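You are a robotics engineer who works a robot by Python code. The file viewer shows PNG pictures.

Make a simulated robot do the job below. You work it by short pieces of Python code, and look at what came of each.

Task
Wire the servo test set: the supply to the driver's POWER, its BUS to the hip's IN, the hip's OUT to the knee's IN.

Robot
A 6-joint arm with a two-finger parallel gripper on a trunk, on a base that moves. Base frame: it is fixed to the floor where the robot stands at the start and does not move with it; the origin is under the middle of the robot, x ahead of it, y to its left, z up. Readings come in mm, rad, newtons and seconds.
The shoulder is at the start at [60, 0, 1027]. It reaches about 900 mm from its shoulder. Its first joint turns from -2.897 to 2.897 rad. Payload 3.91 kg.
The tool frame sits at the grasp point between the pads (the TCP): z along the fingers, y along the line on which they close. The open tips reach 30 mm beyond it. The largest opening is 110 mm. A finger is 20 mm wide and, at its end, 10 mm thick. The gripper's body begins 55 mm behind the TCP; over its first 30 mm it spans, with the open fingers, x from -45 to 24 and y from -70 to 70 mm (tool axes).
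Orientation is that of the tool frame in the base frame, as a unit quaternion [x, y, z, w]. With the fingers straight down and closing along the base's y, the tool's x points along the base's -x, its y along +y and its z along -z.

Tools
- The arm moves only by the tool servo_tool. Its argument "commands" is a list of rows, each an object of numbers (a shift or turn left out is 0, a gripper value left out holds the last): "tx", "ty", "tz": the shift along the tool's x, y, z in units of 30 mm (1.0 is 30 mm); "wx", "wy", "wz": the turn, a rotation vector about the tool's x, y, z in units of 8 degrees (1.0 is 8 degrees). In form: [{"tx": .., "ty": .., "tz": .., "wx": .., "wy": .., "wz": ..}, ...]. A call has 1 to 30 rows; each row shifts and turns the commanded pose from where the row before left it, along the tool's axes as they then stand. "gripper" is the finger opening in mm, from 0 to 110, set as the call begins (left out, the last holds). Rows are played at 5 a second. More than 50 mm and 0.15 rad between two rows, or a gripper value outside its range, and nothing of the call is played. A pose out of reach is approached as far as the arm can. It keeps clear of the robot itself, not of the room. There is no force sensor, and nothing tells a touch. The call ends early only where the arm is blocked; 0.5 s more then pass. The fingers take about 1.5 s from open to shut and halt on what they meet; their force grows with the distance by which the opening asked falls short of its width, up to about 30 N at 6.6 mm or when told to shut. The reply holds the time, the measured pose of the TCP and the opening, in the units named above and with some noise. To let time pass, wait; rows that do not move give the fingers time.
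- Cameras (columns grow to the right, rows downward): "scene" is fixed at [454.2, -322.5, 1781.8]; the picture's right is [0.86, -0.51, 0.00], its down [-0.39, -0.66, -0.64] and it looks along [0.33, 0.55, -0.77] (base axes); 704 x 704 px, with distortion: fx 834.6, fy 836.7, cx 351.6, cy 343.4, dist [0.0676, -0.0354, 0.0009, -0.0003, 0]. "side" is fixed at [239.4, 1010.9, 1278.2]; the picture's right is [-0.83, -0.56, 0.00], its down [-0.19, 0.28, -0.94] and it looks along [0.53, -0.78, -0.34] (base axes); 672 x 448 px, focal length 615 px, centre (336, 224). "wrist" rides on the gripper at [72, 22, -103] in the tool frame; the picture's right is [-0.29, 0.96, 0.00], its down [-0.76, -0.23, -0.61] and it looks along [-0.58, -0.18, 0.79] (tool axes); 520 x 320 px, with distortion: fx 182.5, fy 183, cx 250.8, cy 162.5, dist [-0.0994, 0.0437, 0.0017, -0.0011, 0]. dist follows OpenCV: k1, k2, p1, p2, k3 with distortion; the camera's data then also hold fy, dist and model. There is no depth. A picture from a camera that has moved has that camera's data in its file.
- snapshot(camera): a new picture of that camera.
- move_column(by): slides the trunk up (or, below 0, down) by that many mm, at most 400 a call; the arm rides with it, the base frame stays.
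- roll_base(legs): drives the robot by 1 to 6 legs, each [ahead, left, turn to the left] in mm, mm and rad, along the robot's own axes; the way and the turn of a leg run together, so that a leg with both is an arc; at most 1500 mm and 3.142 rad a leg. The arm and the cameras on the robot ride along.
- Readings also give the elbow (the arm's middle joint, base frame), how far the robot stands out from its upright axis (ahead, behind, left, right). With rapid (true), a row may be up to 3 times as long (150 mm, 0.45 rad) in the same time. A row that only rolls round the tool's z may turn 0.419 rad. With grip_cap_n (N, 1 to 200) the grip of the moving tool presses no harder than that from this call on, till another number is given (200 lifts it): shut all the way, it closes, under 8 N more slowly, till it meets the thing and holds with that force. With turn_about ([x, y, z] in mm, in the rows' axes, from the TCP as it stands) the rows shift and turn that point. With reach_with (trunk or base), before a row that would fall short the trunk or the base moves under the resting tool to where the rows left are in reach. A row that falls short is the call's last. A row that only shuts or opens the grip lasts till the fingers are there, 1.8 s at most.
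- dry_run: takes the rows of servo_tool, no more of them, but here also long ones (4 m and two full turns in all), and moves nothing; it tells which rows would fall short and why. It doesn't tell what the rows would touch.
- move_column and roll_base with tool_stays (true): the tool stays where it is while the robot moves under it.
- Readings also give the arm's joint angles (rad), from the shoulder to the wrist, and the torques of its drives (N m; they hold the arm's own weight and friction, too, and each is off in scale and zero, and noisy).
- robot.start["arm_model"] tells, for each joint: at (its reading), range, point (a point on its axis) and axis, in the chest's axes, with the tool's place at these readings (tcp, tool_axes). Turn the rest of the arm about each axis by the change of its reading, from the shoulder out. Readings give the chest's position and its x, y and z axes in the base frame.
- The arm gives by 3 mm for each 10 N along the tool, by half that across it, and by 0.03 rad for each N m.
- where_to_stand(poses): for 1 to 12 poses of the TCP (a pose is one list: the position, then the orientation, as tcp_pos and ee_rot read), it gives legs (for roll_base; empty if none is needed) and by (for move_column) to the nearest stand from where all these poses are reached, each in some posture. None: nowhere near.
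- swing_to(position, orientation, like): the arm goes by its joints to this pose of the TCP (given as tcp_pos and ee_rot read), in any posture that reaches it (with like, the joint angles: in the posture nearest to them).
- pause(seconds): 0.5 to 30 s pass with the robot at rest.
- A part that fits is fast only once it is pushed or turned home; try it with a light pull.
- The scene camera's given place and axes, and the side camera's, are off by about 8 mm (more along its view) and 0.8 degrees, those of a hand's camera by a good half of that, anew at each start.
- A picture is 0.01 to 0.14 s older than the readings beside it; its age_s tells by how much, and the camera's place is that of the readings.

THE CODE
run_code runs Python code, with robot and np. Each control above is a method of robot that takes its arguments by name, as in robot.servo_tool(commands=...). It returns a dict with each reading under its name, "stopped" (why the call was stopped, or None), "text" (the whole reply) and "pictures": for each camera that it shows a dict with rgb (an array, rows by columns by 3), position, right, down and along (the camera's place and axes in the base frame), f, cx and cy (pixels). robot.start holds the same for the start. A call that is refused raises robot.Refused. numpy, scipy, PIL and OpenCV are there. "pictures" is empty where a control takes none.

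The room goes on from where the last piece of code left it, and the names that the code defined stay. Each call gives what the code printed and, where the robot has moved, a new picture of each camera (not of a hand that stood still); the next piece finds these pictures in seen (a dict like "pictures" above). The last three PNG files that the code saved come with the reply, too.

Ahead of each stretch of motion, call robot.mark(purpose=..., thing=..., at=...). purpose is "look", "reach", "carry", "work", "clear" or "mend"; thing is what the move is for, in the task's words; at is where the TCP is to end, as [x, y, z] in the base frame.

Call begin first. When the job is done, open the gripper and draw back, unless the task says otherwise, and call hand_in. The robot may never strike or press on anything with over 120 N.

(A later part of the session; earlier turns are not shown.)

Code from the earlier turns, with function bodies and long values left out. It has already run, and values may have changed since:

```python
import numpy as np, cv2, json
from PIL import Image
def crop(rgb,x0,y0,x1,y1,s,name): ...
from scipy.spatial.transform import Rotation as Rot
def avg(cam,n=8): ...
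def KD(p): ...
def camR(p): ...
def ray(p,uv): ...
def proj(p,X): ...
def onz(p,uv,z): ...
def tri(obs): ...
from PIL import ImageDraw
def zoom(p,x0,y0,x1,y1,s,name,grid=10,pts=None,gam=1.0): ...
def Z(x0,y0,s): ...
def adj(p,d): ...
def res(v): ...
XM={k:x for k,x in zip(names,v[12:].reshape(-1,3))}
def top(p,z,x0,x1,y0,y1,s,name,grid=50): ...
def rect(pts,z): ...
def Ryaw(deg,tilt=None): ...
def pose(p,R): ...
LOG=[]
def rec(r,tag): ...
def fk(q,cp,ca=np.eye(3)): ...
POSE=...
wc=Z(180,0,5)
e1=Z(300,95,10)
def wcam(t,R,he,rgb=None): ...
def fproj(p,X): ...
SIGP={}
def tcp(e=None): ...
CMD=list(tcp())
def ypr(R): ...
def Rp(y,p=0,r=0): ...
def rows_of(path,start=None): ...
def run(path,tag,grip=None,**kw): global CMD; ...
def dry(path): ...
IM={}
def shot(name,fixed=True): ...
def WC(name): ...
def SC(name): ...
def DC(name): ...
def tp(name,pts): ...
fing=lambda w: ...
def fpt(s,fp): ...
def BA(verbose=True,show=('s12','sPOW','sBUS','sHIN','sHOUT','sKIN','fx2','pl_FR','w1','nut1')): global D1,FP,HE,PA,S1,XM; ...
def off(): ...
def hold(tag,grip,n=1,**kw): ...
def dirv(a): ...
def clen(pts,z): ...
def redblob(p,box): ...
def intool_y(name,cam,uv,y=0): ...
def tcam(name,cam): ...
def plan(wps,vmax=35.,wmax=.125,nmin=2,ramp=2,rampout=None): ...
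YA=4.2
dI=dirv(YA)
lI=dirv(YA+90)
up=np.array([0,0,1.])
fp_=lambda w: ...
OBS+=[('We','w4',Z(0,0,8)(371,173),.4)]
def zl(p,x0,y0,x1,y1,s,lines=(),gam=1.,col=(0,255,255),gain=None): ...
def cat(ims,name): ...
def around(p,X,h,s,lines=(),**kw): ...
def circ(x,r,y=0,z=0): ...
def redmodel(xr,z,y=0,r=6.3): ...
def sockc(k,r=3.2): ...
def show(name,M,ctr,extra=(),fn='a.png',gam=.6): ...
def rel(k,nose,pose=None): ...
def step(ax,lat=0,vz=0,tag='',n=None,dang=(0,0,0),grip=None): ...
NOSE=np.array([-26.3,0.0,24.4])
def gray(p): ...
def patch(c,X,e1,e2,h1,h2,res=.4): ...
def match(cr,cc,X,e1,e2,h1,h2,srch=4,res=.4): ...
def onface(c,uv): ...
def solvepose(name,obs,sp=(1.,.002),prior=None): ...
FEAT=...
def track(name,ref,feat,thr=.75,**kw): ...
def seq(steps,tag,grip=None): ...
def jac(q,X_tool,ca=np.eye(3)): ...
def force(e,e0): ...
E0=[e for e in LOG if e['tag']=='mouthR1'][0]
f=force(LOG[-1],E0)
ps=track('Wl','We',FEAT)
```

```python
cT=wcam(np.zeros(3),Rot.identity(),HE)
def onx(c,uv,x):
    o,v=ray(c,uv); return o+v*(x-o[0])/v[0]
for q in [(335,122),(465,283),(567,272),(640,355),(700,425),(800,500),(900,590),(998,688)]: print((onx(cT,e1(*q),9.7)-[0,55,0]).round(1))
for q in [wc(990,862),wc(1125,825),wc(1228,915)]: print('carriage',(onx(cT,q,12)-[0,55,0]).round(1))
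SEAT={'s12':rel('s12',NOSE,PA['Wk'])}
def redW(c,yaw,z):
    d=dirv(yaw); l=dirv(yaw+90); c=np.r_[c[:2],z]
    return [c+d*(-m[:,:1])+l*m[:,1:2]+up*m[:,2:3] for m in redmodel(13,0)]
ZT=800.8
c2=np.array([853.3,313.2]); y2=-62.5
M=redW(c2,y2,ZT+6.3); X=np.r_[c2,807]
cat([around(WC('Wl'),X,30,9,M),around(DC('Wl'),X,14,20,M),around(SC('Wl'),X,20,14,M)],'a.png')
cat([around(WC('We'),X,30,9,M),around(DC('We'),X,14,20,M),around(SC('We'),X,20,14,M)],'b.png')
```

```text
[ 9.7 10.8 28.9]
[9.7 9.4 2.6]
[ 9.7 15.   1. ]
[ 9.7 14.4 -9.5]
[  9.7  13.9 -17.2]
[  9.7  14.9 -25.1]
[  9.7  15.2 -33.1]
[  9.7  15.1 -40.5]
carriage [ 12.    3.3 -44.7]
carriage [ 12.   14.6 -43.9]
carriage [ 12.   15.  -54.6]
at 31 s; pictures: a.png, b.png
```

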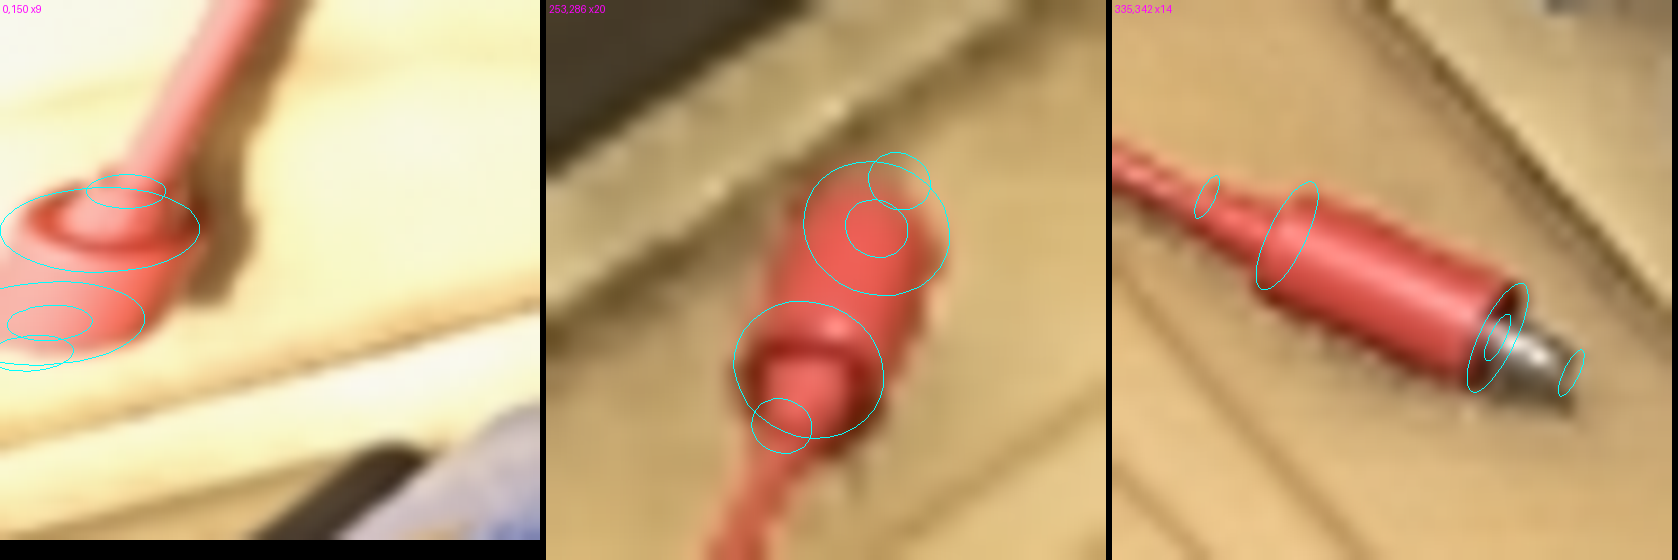

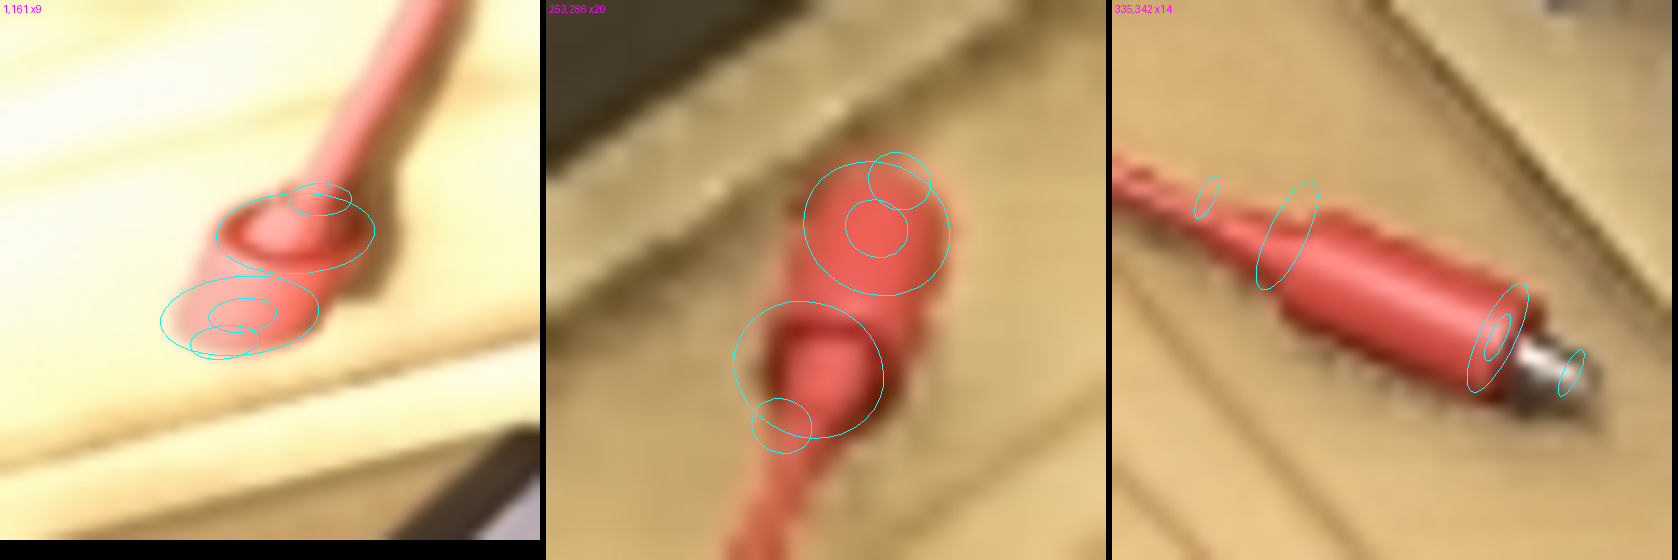

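```python
yaw=-62.5; g=np.r_[853.1,313.6,0]-3.5*dirv(yaw)-2*dirv(yaw+90); g[2]=833.5; print(g)
robot.mark(purpose='clear',thing='red plug in the supply',at=[842,612,910])
hold('relR1',22)
robot.mark(purpose='reach',thing='red power lead, second plug',at=[float(x) for x in g])
p=CMD[0].copy()
path=plan([(p+[-1,0,22],YA),(p+[-12,-25,50],0),([822,450,915],-35),([843,335,890],-60),(g+[0,0,28],yaw)],vmax=36); dry(path)
run(path,'preR2')
shot('Wm'); M=redW(np.r_[853.1,313.6],yaw,ZT+6.3)+[[XM[k]] for k in('sKOUT','sKIN','pl_FR','sHOUT','kne_FL','kne_hub','grnH')]
zl(WC('Wm'),200,40,460,220,6,M).save('a.png')
```

```text
[849.70985819 315.78104069 833.5       ]
relR1 {'stopped': None, 'time_s': 32.0, 'tcp_pos': [845.0, 615.3, 863.9], 'ee_rot': [-0.036, 0.999, 0.001, 0.001], 'gripper_width': 21.4, 'joint angles': [-0.597, 1.14, 0.0, 0.759, -0.002, 1.241, 0.529], 'joint torques': [1.59, -20.56, 0.24, -9.41, 0.01, 0.23, 0.05], 'chest position': [267.8, 259.1, 1026.2]}
   meas-cmd [-1.81  0.97  0.6 ] ypr [ 4.13 -0.12  0.11]
14 every row is in reach
preR2 {'stopped': None, 'time_s': 35.7, 'tcp_pos': [849.3, 316.9, 864.6], 'ee_rot': [0.519, 0.855, 0.0, -0.001], 'gripper_width': 21.4, 'joint angles': [-0.103, 0.878, 0.0, 1.286, 0.003, 0.976, 1.194], 'joint torques': [0.41, -17.36, 0.37, -7.96, -0.08, 0.21, 0.15], 'chest position': [269.2, 258.9, 1026.5]}
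   meas-cmd [-0.41  1.12  3.1 ] rot [ 0.001   0.0017 -0.0003] ypr [-62.52   0.1   -0.06]
cam in tool [  71.35   18.21 -100.7 ] [-0.0013  0.0008 -0.0031]
at 36 s; pictures: scene, wrist, side, a.png
```

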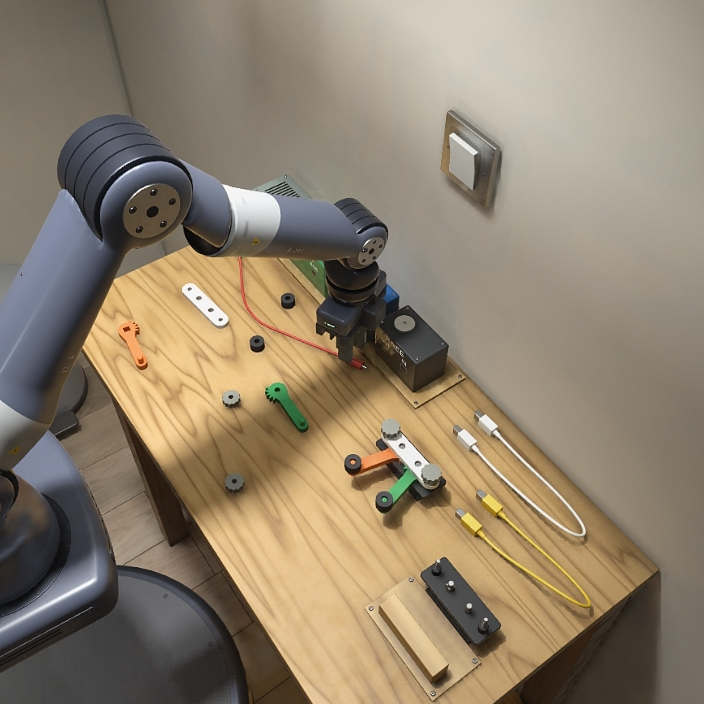

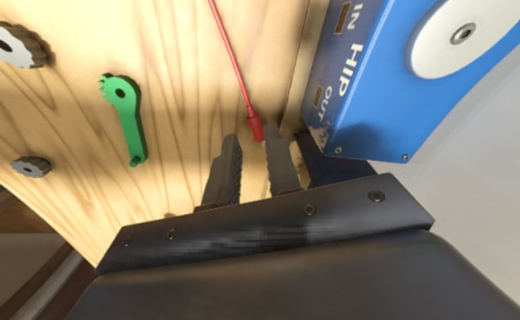

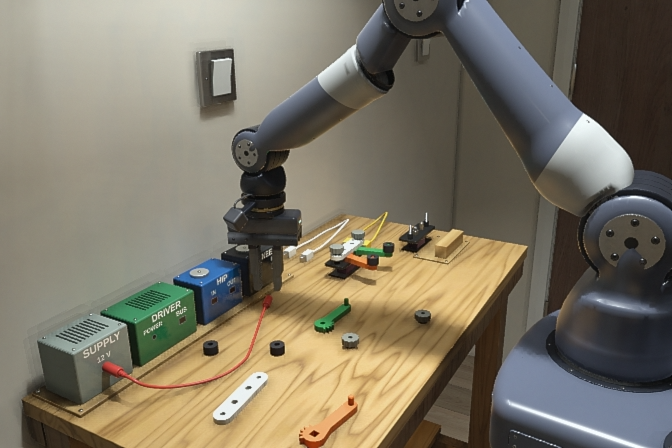

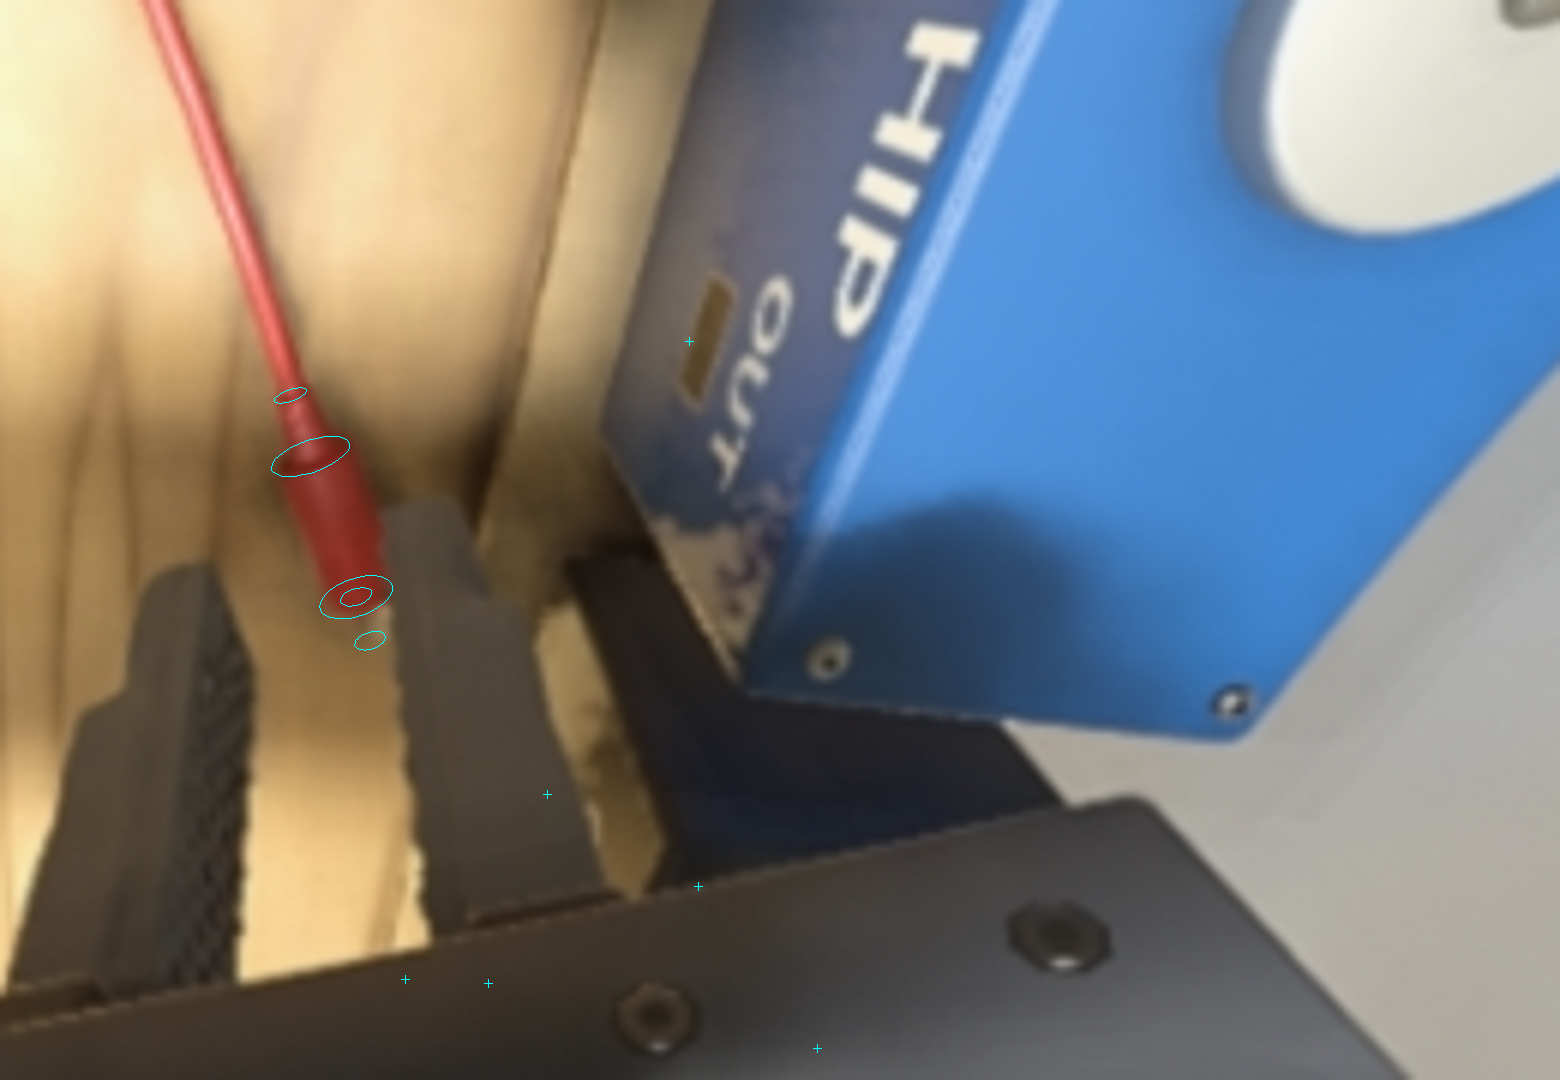

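```python
c=WC('Wm'); ks=['grnH','nut1','nut2','sHIN','hip_hub']
cat([around(c,XM[k],22,7,[[XM[k]]]) for k in ks],'a.png')
zoom(DC('Wm'),95,352,140,385,20,'b.png')
```

```text
at 36 s; pictures: a.png, b.png
```

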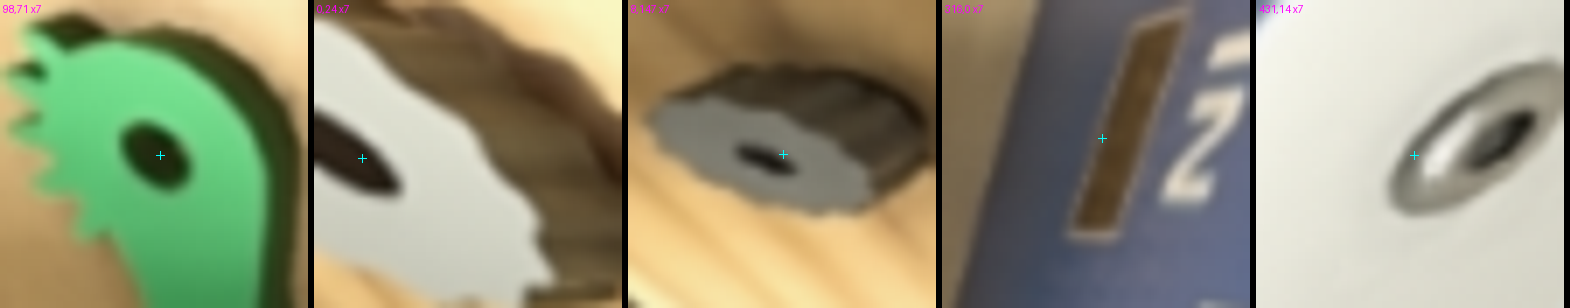

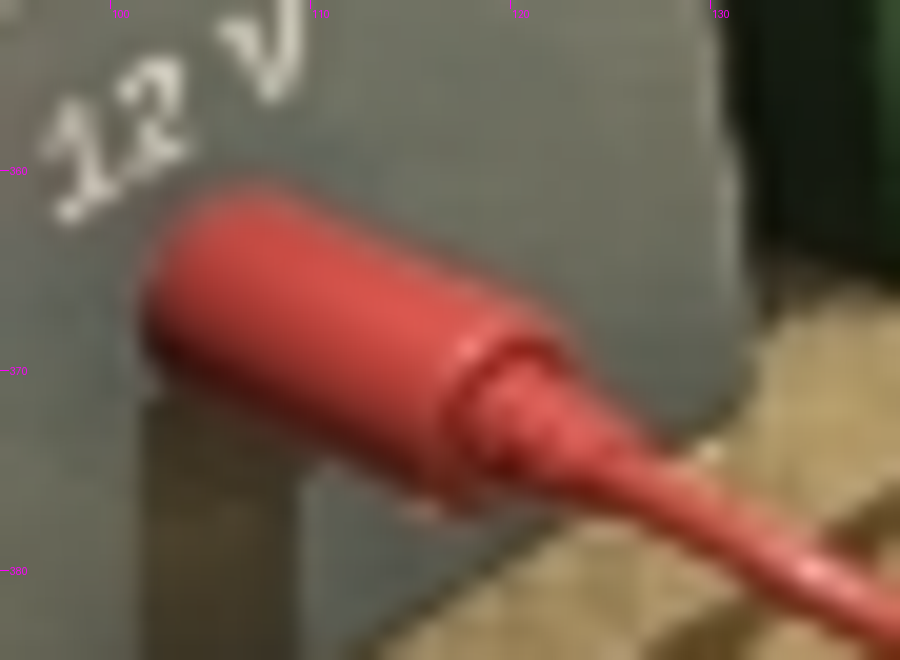

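```python
n1=Z(200,40,6)
pj=lambda k:fproj(c,XM[k])[0]
OBS+=[('Wm','grnH',pj('grnH')+np.array([-4.5,1])/7,.3),('Wm','nut2',pj('nut2')+np.array([-18,6])/7,.5),('Wm','sHIN',pj('sHIN')+np.array([24.1,-13.8])/7,.4),('Wm','sHOUT',n1(708,339),.3),('Wm','hip_FR',n1(830,661),.5),('Wm','hip_BR',n1(1233,703),.5)]
def fuse(name,cmd=None):
    t,R=POSE[name]; t2=IM[name]['W']['position']-R.apply([72.5,21,-103]); L=[t,t2]+([] if cmd is None else [cmd[0]]); POSE[name]=(np.mean(L,0),R); SIGP[name]=(.7,.0018)
CM={'Wb':'preR1','Wc':'gripR1','Wd':'liftR1','We':'carryR1','Wm':'preR2'}
for n,tg in CM.items(): fuse(n,[e for e in LOG if e['tag']==tg][-1]['cmd'])
SIGP['W0']=SIGP['Wa']=(1.,.0018)
PAold=dict(PA); POSEall=dict(POSE)
for n in ['Wf','Wg','Wh','Wi','Wj','Wk','Wl']: POSE.pop(n)
seat_in_We=PAold['We'][1].inv().apply(PAold['Wk'][0]+PAold['Wk'][1].apply(NOSE)-PAold['We'][0])
BA()
for n,tg in CM.items(): print(n,'true-cmd',(PA[n][0]-[e for e in LOG if e['tag']==tg][-1]['cmd'][0]).round(2))
n_=PA['We'][0]+PA['We'][1].apply(seat_in_We)-XM['s12']; print('seat',n_@dI,n_@lI,n_[2])
ZT=XM['w1'][2]-6; print(ZT)
M=redW(np.r_[853.1,313.6],yaw,ZT+6.3); X=np.r_[853,313,807]
cat([around(WC('Wm'),X,28,10,M,gam=.7),around(DC('Wm'),X,14,20,M),around(SC('Wm'),X,20,14,M)],'a.png')
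```

```text
cost 36.2 n 388 
S [-1.3665 -4.6501  4.0418 -0.0139  0.0021 -0.0088] 
D [-0.1098  1.7655 -4.1709  0.0074 -0.0056 -0.0016] 
HE [ 1.1597 -0.5806  2.7658  0.002  -0.0051  0.0022] [0.4323 0.2932 1.0418 0.0014 0.002  0.0016] 
FP [-0.31  0.97 -0.22  1.32] [0.16 0.17 0.96 0.83]
W0 [ 0.2337 -0.0542  0.6423 -0.      0.     -0.0001]
Wa [ 0.1441  0.0442 -0.2568  0.0006 -0.0001 -0.0014]
Wb [ 0.4272  0.4954  0.0477  0.0001 -0.      0.0001]
Wc [-0. -0. -0.  0.  0.  0.]
Wd [-0.3651 -0.3877 -0.001  -0.0012  0.0006 -0.0003]
We [-0.1913 -0.1057 -0.1423 -0.0002  0.0005  0.0009]
Wm [-0.0298  0.0522 -0.0786  0.0004 -0.0009  0.    ]
 tool W None (-1, -1, 32, 0) [0.43 1.04]
 tool W None (1, -1, 11.8, 0) [-0.87 -0.37]
s12 [867.78 615.77 838.93] [0.8  0.72 1.15]
sPOW [873.3  531.88 838.97] [0.66 0.6  1.15]
sBUS [877.75 475.8  838.99] [0.61 0.57 1.15]
sHIN [882.69 405.01 838.92] [0.54 0.51 1.15]
sHOUT [885.82 360.97 838.95] [0.53 0.51 1.15]
sKIN [894.16 247.32 838.98] [0.62 0.62 1.15]
fx2 [678.04 -11.17 803.64] [0.59 0.65 1.17]
pl_FR [891.05 207.06 805.45] [0.65 0.62 1.2 ]
w1 [706.08 573.9  806.94] [0.72 0.68 1.14]
nut1 [668.05 347.2  813.86] [0.53 0.57 1.12]
Wb true-cmd [-0.5  -0.51 -0.83]
Wc true-cmd [-0.36  0.06 -0.23]
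Wd true-cmd [-1.25 -0.41 -0.55]
We true-cmd [-1.05 -0.25  0.44]
Wm true-cmd [-0.95  0.03  1.22]
seat 8.78931624366956 -0.23329547099014836 -0.5094278623594164
800.9413038387491
at 36 s; pictures: a.png
```

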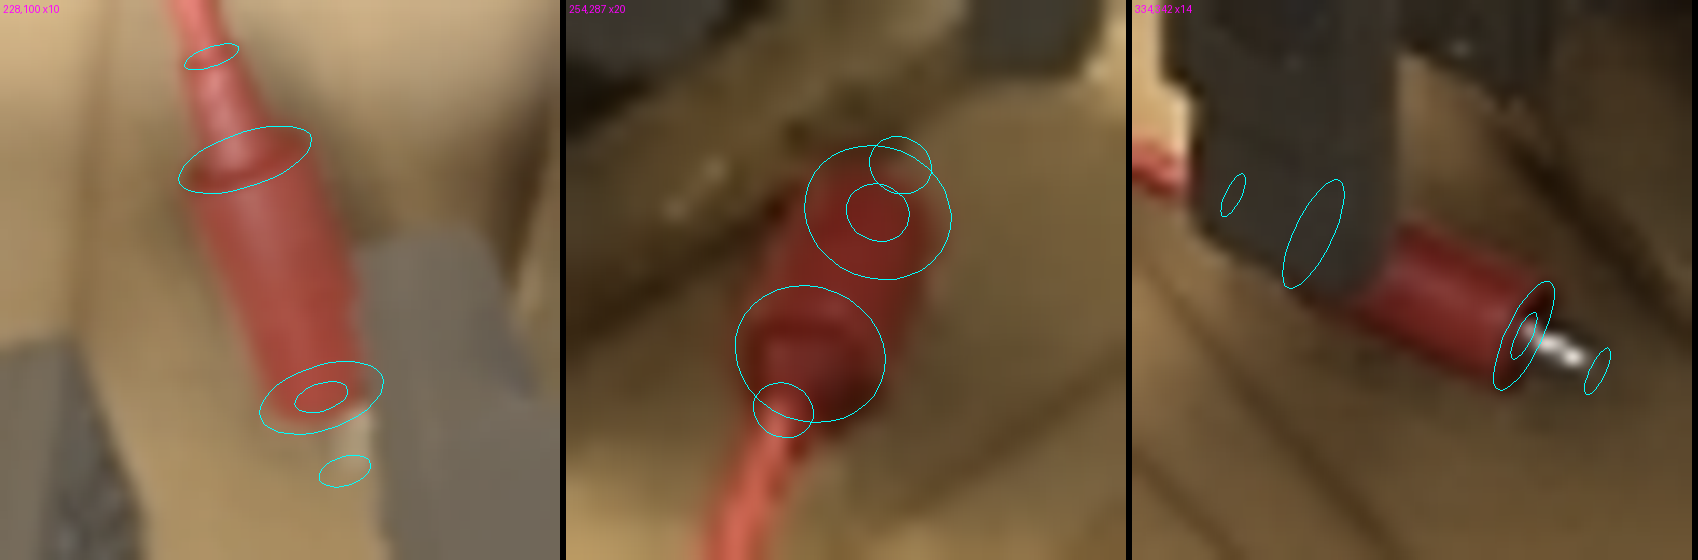

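```python
c=WC('Wm'); e_a=onz(c,n1(487,490),ZT+3); print('plate edge',e_a,onz(c,n1(598,20),ZT+3))
g=np.r_[852.9,314.1,0]-3.5*dirv(yaw)-1.8*dirv(yaw+90); g[2]=832.8
corner=g+Rp(yaw).apply([-9.7,21.4/2+1+9.5,0]); print('finger corner to plate edge',(e_a-corner)@dI)
o=np.array([-.7,0,.8])
run(plan([(g-o,yaw)],vmax=14),'downR2')
hold('gripR2',0)
shot('Wn'); fuse('Wn',CMD); show('Wn',redmodel(9.5,25.2,0),[-8,0,24])
```

```text
plate edge [875.08209799 323.13403237 803.94130384] [871.50500696 388.13828243 803.94130384]
finger corner to plate edge 2.513921786520378
downR2 {'stopped': None, 'time_s': 37.7, 'tcp_pos': [851.0, 315.9, 832.0], 'ee_rot': [0.518, 0.855, 0.0, -0.001], 'gripper_width': 21.4, 'joint angles': [-0.103, 0.939, 0.0, 1.283, 0.003, 0.918, 1.194], 'joint torques': [1.32, -17.52, 0.47, -7.5, -0.05, 0.24, 0.15], 'chest position': [269.3, 258.9, 1026.5]}
   meas-cmd [ 0.61 -0.47  0.  ] rot [0.001  0.0017 0.0014] ypr [-62.42   0.1   -0.06]
gripR2 {'stopped': None, 'time_s': 38.5, 'tcp_pos': [850.9, 315.6, 832.2], 'ee_rot': [0.518, 0.855, 0.0, -0.001], 'gripper_width': 11.7, 'joint angles': [-0.103, 0.939, 0.0, 1.283, 0.003, 0.92, 1.194], 'joint torques': [0.84, -18.32, 0.43, -7.09, -0.09, 0.06, 0.06], 'chest position': [269.3, 258.9, 1026.5]}
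   meas-cmd [ 0.51 -0.77  0.2 ] ypr [-62.42   0.1   -0.06]
cam in tool [  71.43   20.08 -103.8 ] [-0.0009 -0.0003  0.0004]
at 39 s; pictures: scene, wrist, side, a.png
```

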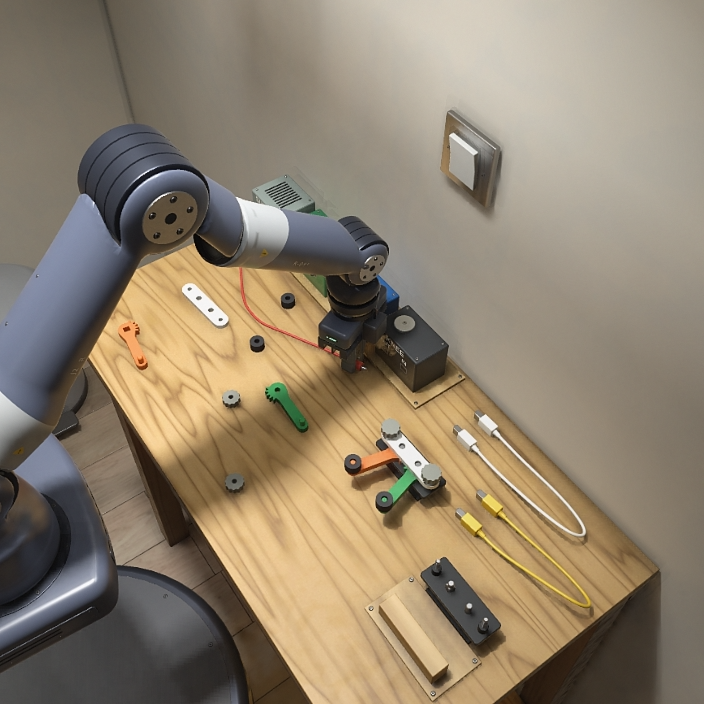

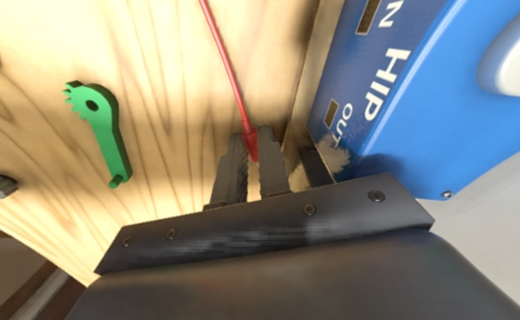

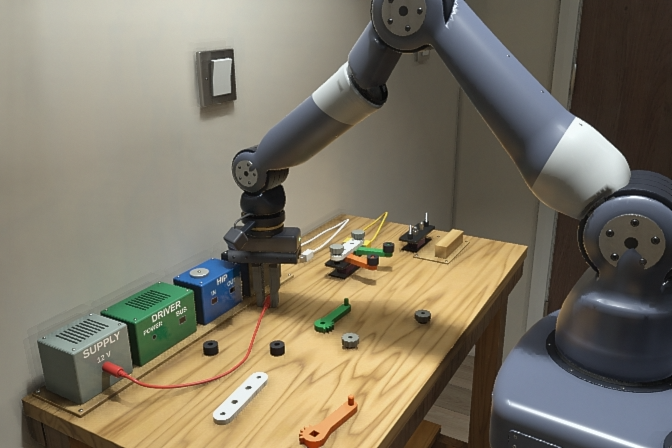

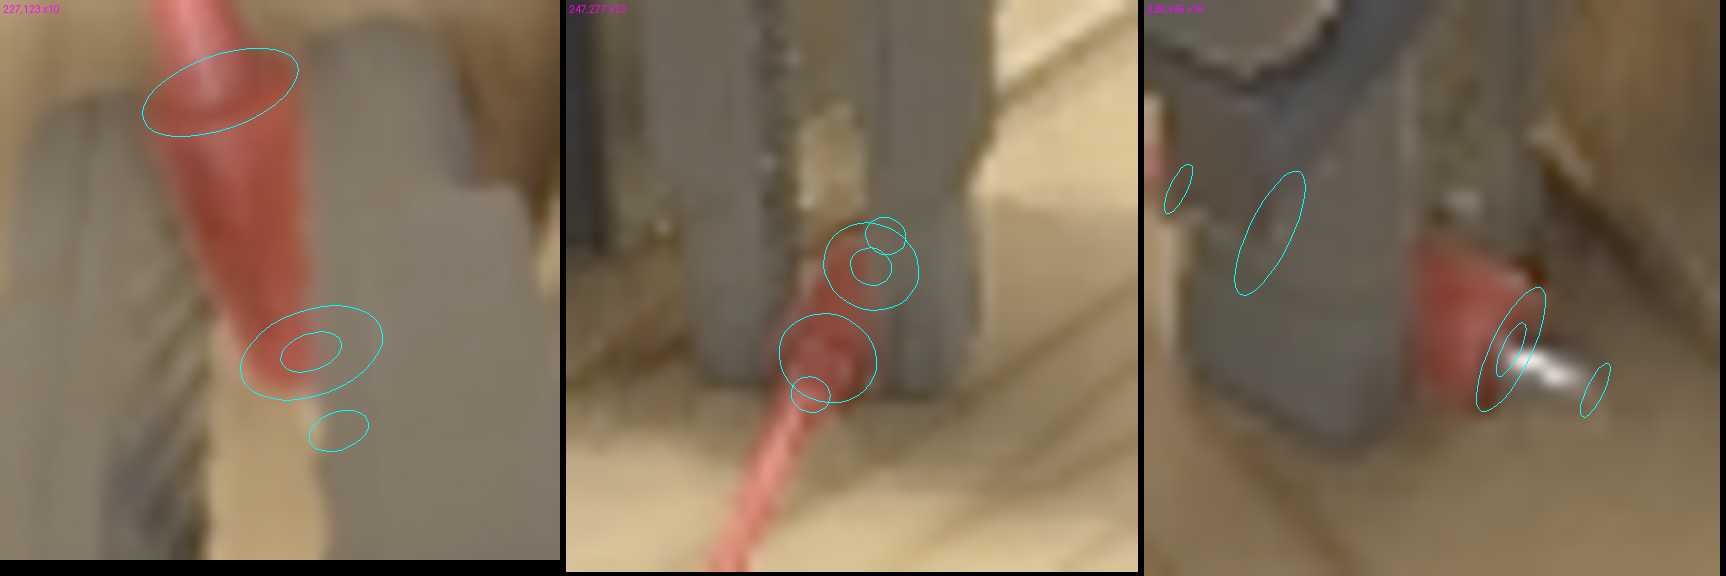

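```python
NOSE=np.array([-25.3,0,25.0])
pre=XM['sPOW']+(NOSE[0]-5)*dI+(NOSE[2]-.4)*up; p=CMD[0].copy()
path=plan([(p+[-3,4,30],yaw+2),([825,375,945],-42),([806,455,965],-14),(pre-24*dI-8*lI+42*up,2),(pre-15*dI+4*up,YA),(pre-8*dI,YA),(pre,YA)],vmax=27,rampout=5); dry(path)
robot.mark(purpose='carry',thing="red power lead, second plug to the driver's POWER",at=[float(x) for x in pre])
run(path,'carryR2')
shot('Wo'); fuse('Wo',CMD)
ps=track('Wo','We',FEAT); print('rel',rel('sPOW',NOSE,ps))
show('Wo',redmodel(9.7,25.0,0),[-12,0,24],[sockc('sPOW')])
```

```text
18 every row is in reach
carryR2 {'stopped': None, 'time_s': 42.7, 'tcp_pos': [845.1, 529.4, 864.4], 'ee_rot': [-0.037, 0.999, 0.0, 0.0], 'gripper_width': 11.7, 'joint angles': [-0.476, 1.012, 0.0, 1.014, 0.0, 1.115, 0.405], 'joint torques': [0.86, -18.85, 0.43, -8.37, -0.01, 0.26, 0.08], 'chest position': [269.2, 259.4, 1026.5]}
   meas-cmd [ 2.02 -0.26  0.83] rot [0.     0.     0.0007] ypr [4.24 0.   0.  ]
cam in tool [  73.53   19.89 -104.3 ] [-0.      0.001   0.0002]
scores [0.22, 0.94, 0.2, 0.85, 0.91, 0.84, 0.96, 0, 0.33, 0.33]
Wo vis-read [ 1.1002  0.4585 -1.1268  0.      0.0005  0.0005] res px [[-0.05, 0.09], [0.42, -0.04], [-0.09, -0.01], [0.12, -0.08], [-0.2, 0.04]]
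rel [-2.89548274 -0.22891607 -0.55172822]
at 43 s; pictures: scene, wrist, side, a.png
```

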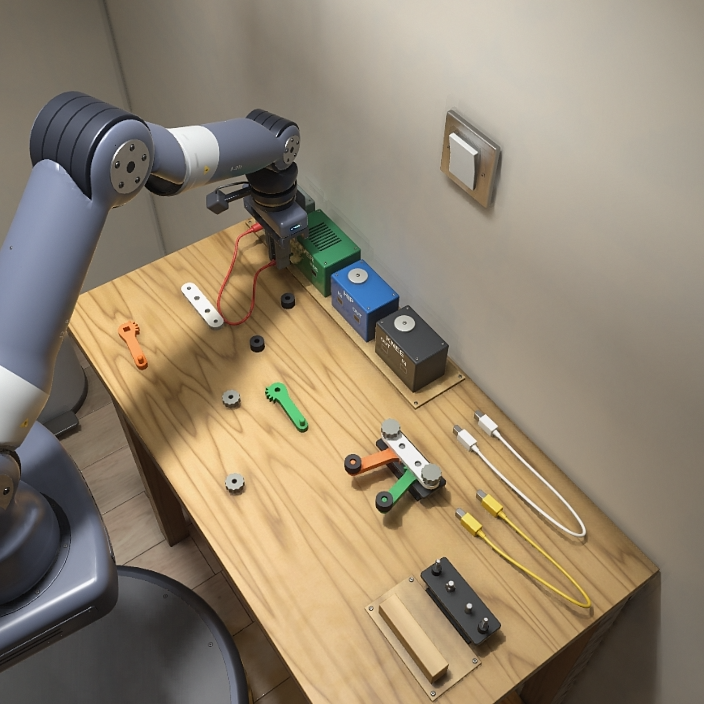

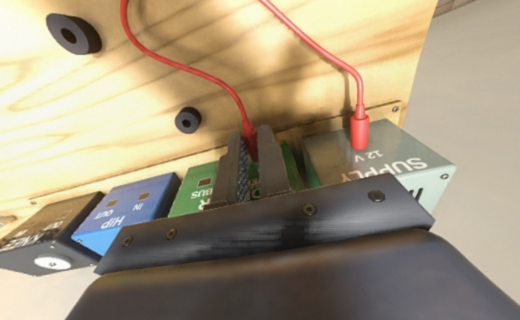

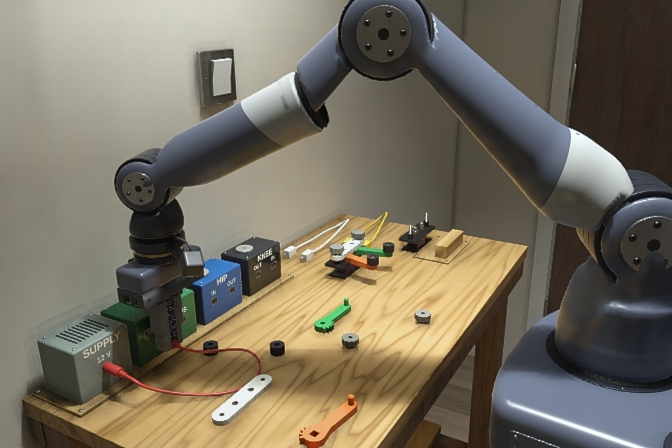

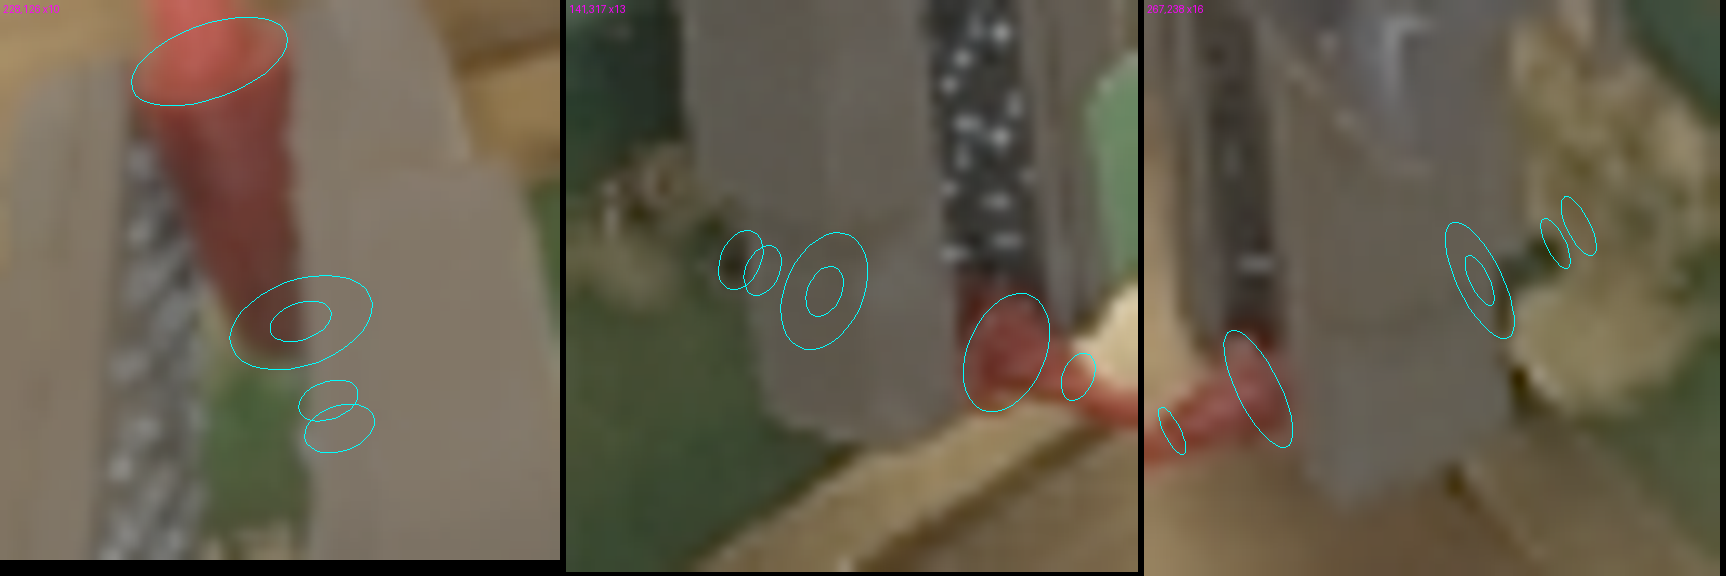

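```python
c=WC('Wo'); ks=['pl_FL','sup_FL','blk1','blk2','sBUS','sHIN','sHOUT','kne_hub','sKOUT','sKIN']
def panels(c,ks,h=12,s=12,fn='a.png',gam=.8):
    ims=[around(c,XM[k],h,s,[[XM[k]]],gam=gam) for k in ks]
    for im,k in zip(ims,ks): ImageDraw.Draw(im).text((3,14),k,fill=(255,255,0))
    n=5; W=2*h*s; o=Image.new('RGB',(n*300,300*((len(ks)-1)//n+1)))
    for i,im in enumerate(ims): o.paste(im,(300*(i%n),300*(i//n)))
    o.save(fn); H,Wd=c['rgb'].shape[:2]
    def cv(k,X,Y):
        i=ks.index(k); u,v=fproj(c,P0[k])[0]; x0=int(np.clip(round(u)-h,0,Wd-2*h)); y0=int(np.clip(round(v)-h,0,H-2*h)); return Z(x0,y0,s)(X-300*(i%n),Y-300*(i//n))
    P0={k:XM[k].copy() for k in ks}; return cv
cv=panels(c,ks)
seatM=[XM['s12']+(-m[:,:1])*dI+m[:,1:2]*lI+m[:,2:3]*up for m in redmodel(26,0)]
cat([around(c,XM['s12']-12*dI,30,10,seatM),around(DC('Wo'),XM['s12']-12*dI,20,15,seatM)],'b.png')
```

```text
at 43 s; pictures: a.png, b.png
```

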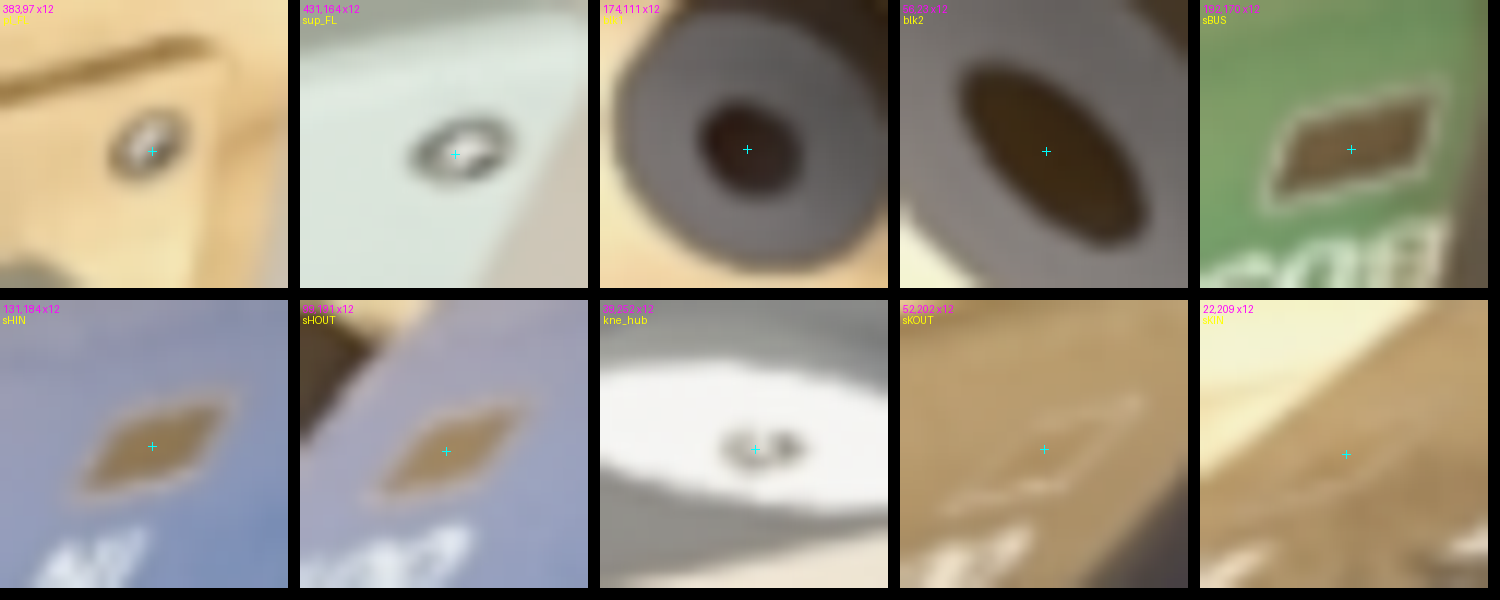

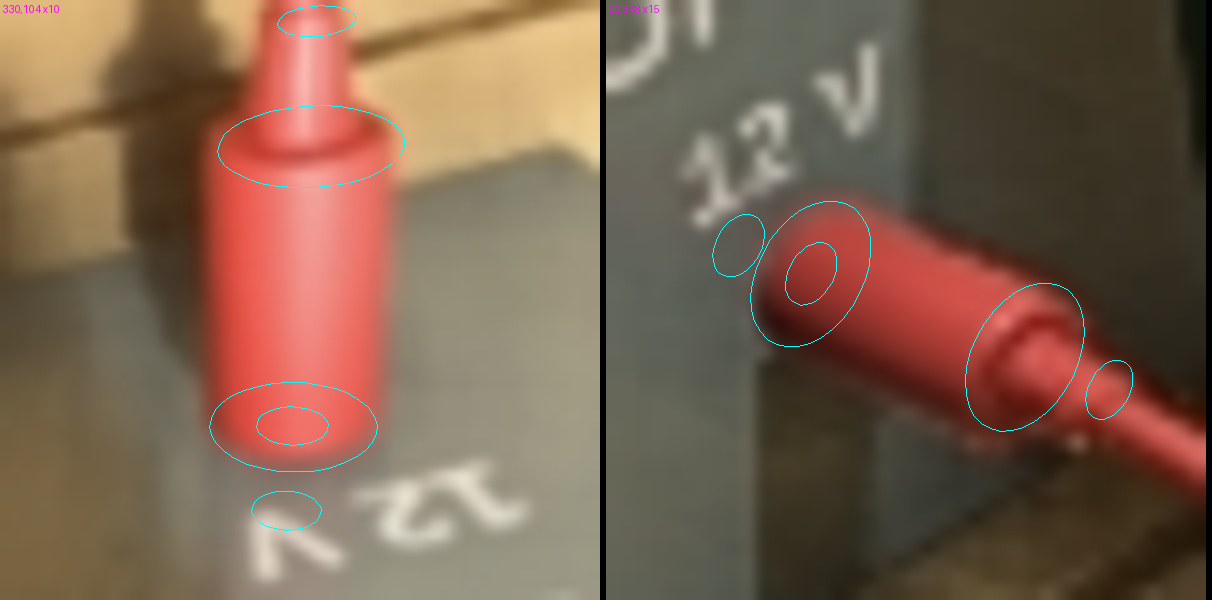

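```python
for k,xy,sg in [('pl_FL',(148,146),.3),('sup_FL',(464,152),.35),('blk1',(750,150),.25),('blk2',(1055,157),.3),('sBUS',(1353,147),.2),('sHIN',(155,448),.25),('sHOUT',(451,450),.3),('kne_hub',(762,451),.5),('sKOUT',(1047,453),.35)]: OBS.append(('Wo',k,cv(k,*xy),sg))
BA(False); r_=rel('sPOW',NOSE,PA['Wo']); print('rel',r_,'true-cmd',PA['Wo'][0]-CMD[0])
co=WC('Wo')
FEAT=[(XM['sBUS'],lI,up,8,6),(XM['sHIN'],lI,up,8,6),(XM['sHOUT'],lI,up,8,6),(onface(co,(200,194)),lI,up,9,5),(onface(co,(106,215)),lI,up,12,5),(onface(co,(117,224)),lI,up,12,5),(onface(co,(366,157)),lI,up,12,5),(onface(co,(402,166)),lI,up,14,5),
(XM['blk1'],dI,lI,6,6),(XM['blk2'],dI,lI,6,6),(XM['pl_FL'],dI,lI,5,5),(XM['sup_FL'],dI,lI,4,4)]
E0=LOG[-1]
dl,dz=-.15-r_[1],-.3-r_[2]; a=-r_[0]
robot.mark(purpose='work',thing="red plug into the driver's POWER socket",at=[float(x) for x in XM['sPOW']-16.3*dI+24.6*up])
seq([(a*.5,dl,dz),(a+.5,dl,dz),(a+3.5,dl,dz),(a+6.5,dl,dz)],'in1R2'); print('force',force(LOG[-1],E0))
shot('Wp'); ps=track('Wp','Wo',FEAT); POSE.pop('Wp'); POSEall['Wp']=ps; print('rel',rel('sPOW',NOSE,ps))
```

```text
rel [-2.97544211 -0.34379244 -0.24606183] true-cmd [ 1.66031071 -0.32227145  0.44625336]
in1R2 {'stopped': None, 'time_s': 43.8, 'tcp_pos': [848.9, 529.8, 862.5], 'ee_rot': [-0.036, 0.999, -0.002, -0.005], 'gripper_width': 11.7, 'joint angles': [-0.473, 1.035, 0.0, 0.976, 0.003, 1.143, 0.403], 'joint torques': [3.33, -19.85, 0.28, -13.21, -0.48, -2.78, 0.06], 'chest position': [267.1, 259.6, 1026.2]}
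   meas-cmd [-3.62 -0.75 -1.01] rot [-0.0044  0.0099 -0.0013] ypr [ 4.13  0.58 -0.21]
force [13.7  2.1 -2.4]
cam in tool [  73.65   20.5  -104.33] [-0.001   0.0026 -0.0002]
scores [0.95, 0.96, 0.98, 0.93, 0.97, 0.86, 0.97, 0.85, 0.97, 0.99, 0.97, 0.94]
Wp vis-read [-0.4001  0.2366  0.2124  0.0012  0.0011  0.0011] res px [[0.06, 0.1], [0.02, 0.01], [0.07, -0.07], [-0.05, 0.09], [0.04, 0.0], [-0.02, -0.02], [-0.03, -0.04], [-0.03, 0.01], [-0.03, -0.08], [-0.03, -0.0], [0.04, 0.01], [0.01, -0.01]]
rel [ 0.54636998 -0.015246   -1.8255514 ]
at 44 s; pictures: scene, wrist, side
```

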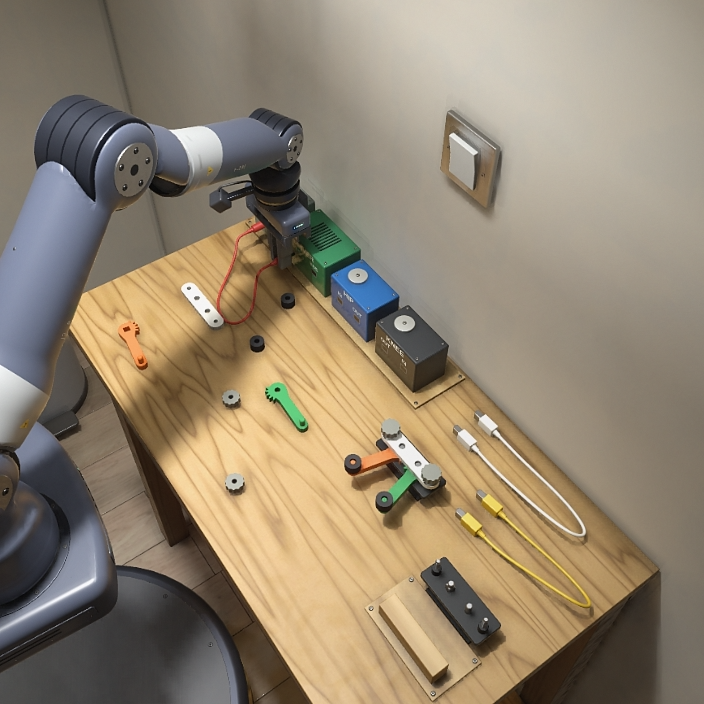

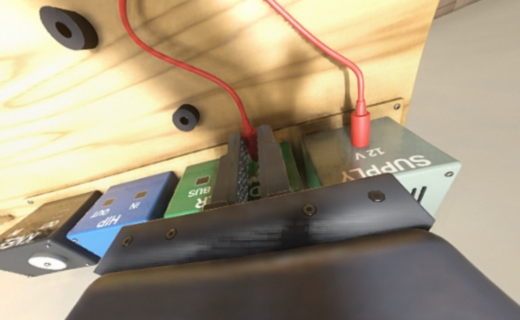

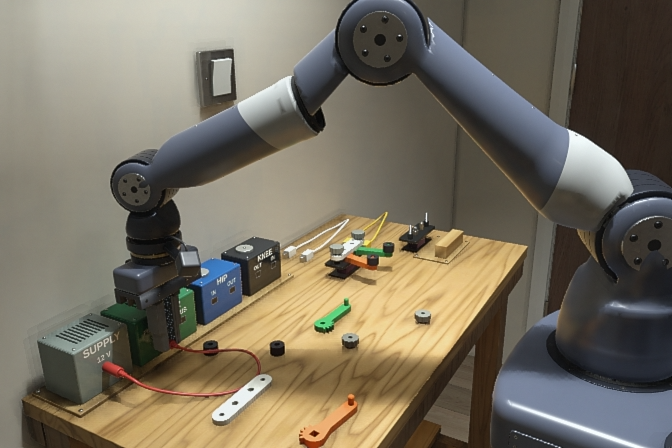

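```python
robot.mark(purpose='mend',thing="red plug, line it up with the driver's POWER socket",at=[float(x) for x in XM['sPOW']-25.3*dI+24.6*up])
seq([(-3,0,.3),(-5.5,0,1.6)],'easeR2'); print('force',force(LOG[-1],E0))
def look(name,ref,sock):
    shot(name); ps=track(name,ref,FEAT); POSEall[name]=POSE.pop(name); POSEall[name]=ps; r_=rel(sock,NOSE,ps); d=ps[0]-CMD[0]; print('REL',r_.round(2),'true-cmd',np.round([d@dI,d@lI,d[2]],2),'ypr',ypr(ps[1]).round(2)); return r_
def tp(name,pts):
    t,R=PA.get(name) or POSE.get(name) or POSEall[name]; return t+R.apply(np.array(pts,float))
def WC(name):
    ps=PA.get(name) or POSE.get(name) or POSEall[name]; return wcam(*ps,HE,IM[name]['W']['rgb'])
r_=look('Wq','Wo','sPOW')
show('Wq',redmodel(9.7,25.0,0),[-12,0,24],[sockc('sPOW')])
```

```text
easeR2 {'stopped': None, 'time_s': 44.4, 'tcp_pos': [847.3, 530.3, 863.7], 'ee_rot': [-0.036, 0.999, -0.001, 0.0], 'gripper_width': 11.7, 'joint angles': [-0.476, 1.021, 0.0, 0.995, 0.0, 1.126, 0.408], 'joint torques': [-0.9, -19.53, 0.11, -8.87, 0.22, -0.05, 0.07], 'chest position': [269.2, 260.8, 1026.9]}
   meas-cmd [ 0.27  0.16 -1.41] rot [-0.002  -0.0001 -0.0013] ypr [ 4.13  0.   -0.11]
force [0.3 2.5 0.6]
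cam in tool [  73.49   20.74 -103.84] [ 0.0005  0.0002 -0.0007]
scores [0.97, 0.95, 0.97, 0.94, 0.96, 0.86, 0.98, 0.82, 0.98, 0.98, 0.96, 0.96]
Wq vis-read [ 0.6834 -0.0841  0.7214  0.002   0.001   0.0008] res px [[0.05, 0.08], [0.03, 0.05], [0.05, -0.1], [-0.05, 0.05], [-0.01, -0.02], [0.05, -0.1], [-0.08, -0.02], [0.01, 0.12], [-0.04, 0.03], [-0.06, 0.0], [0.02, 0.06], [0.04, -0.12]]
REL [0.3  0.26 0.14] true-cmd [ 0.96  0.   -0.69] ypr [4.17 0.05 0.01]
at 44 s; pictures: scene, wrist, side, a.png
```

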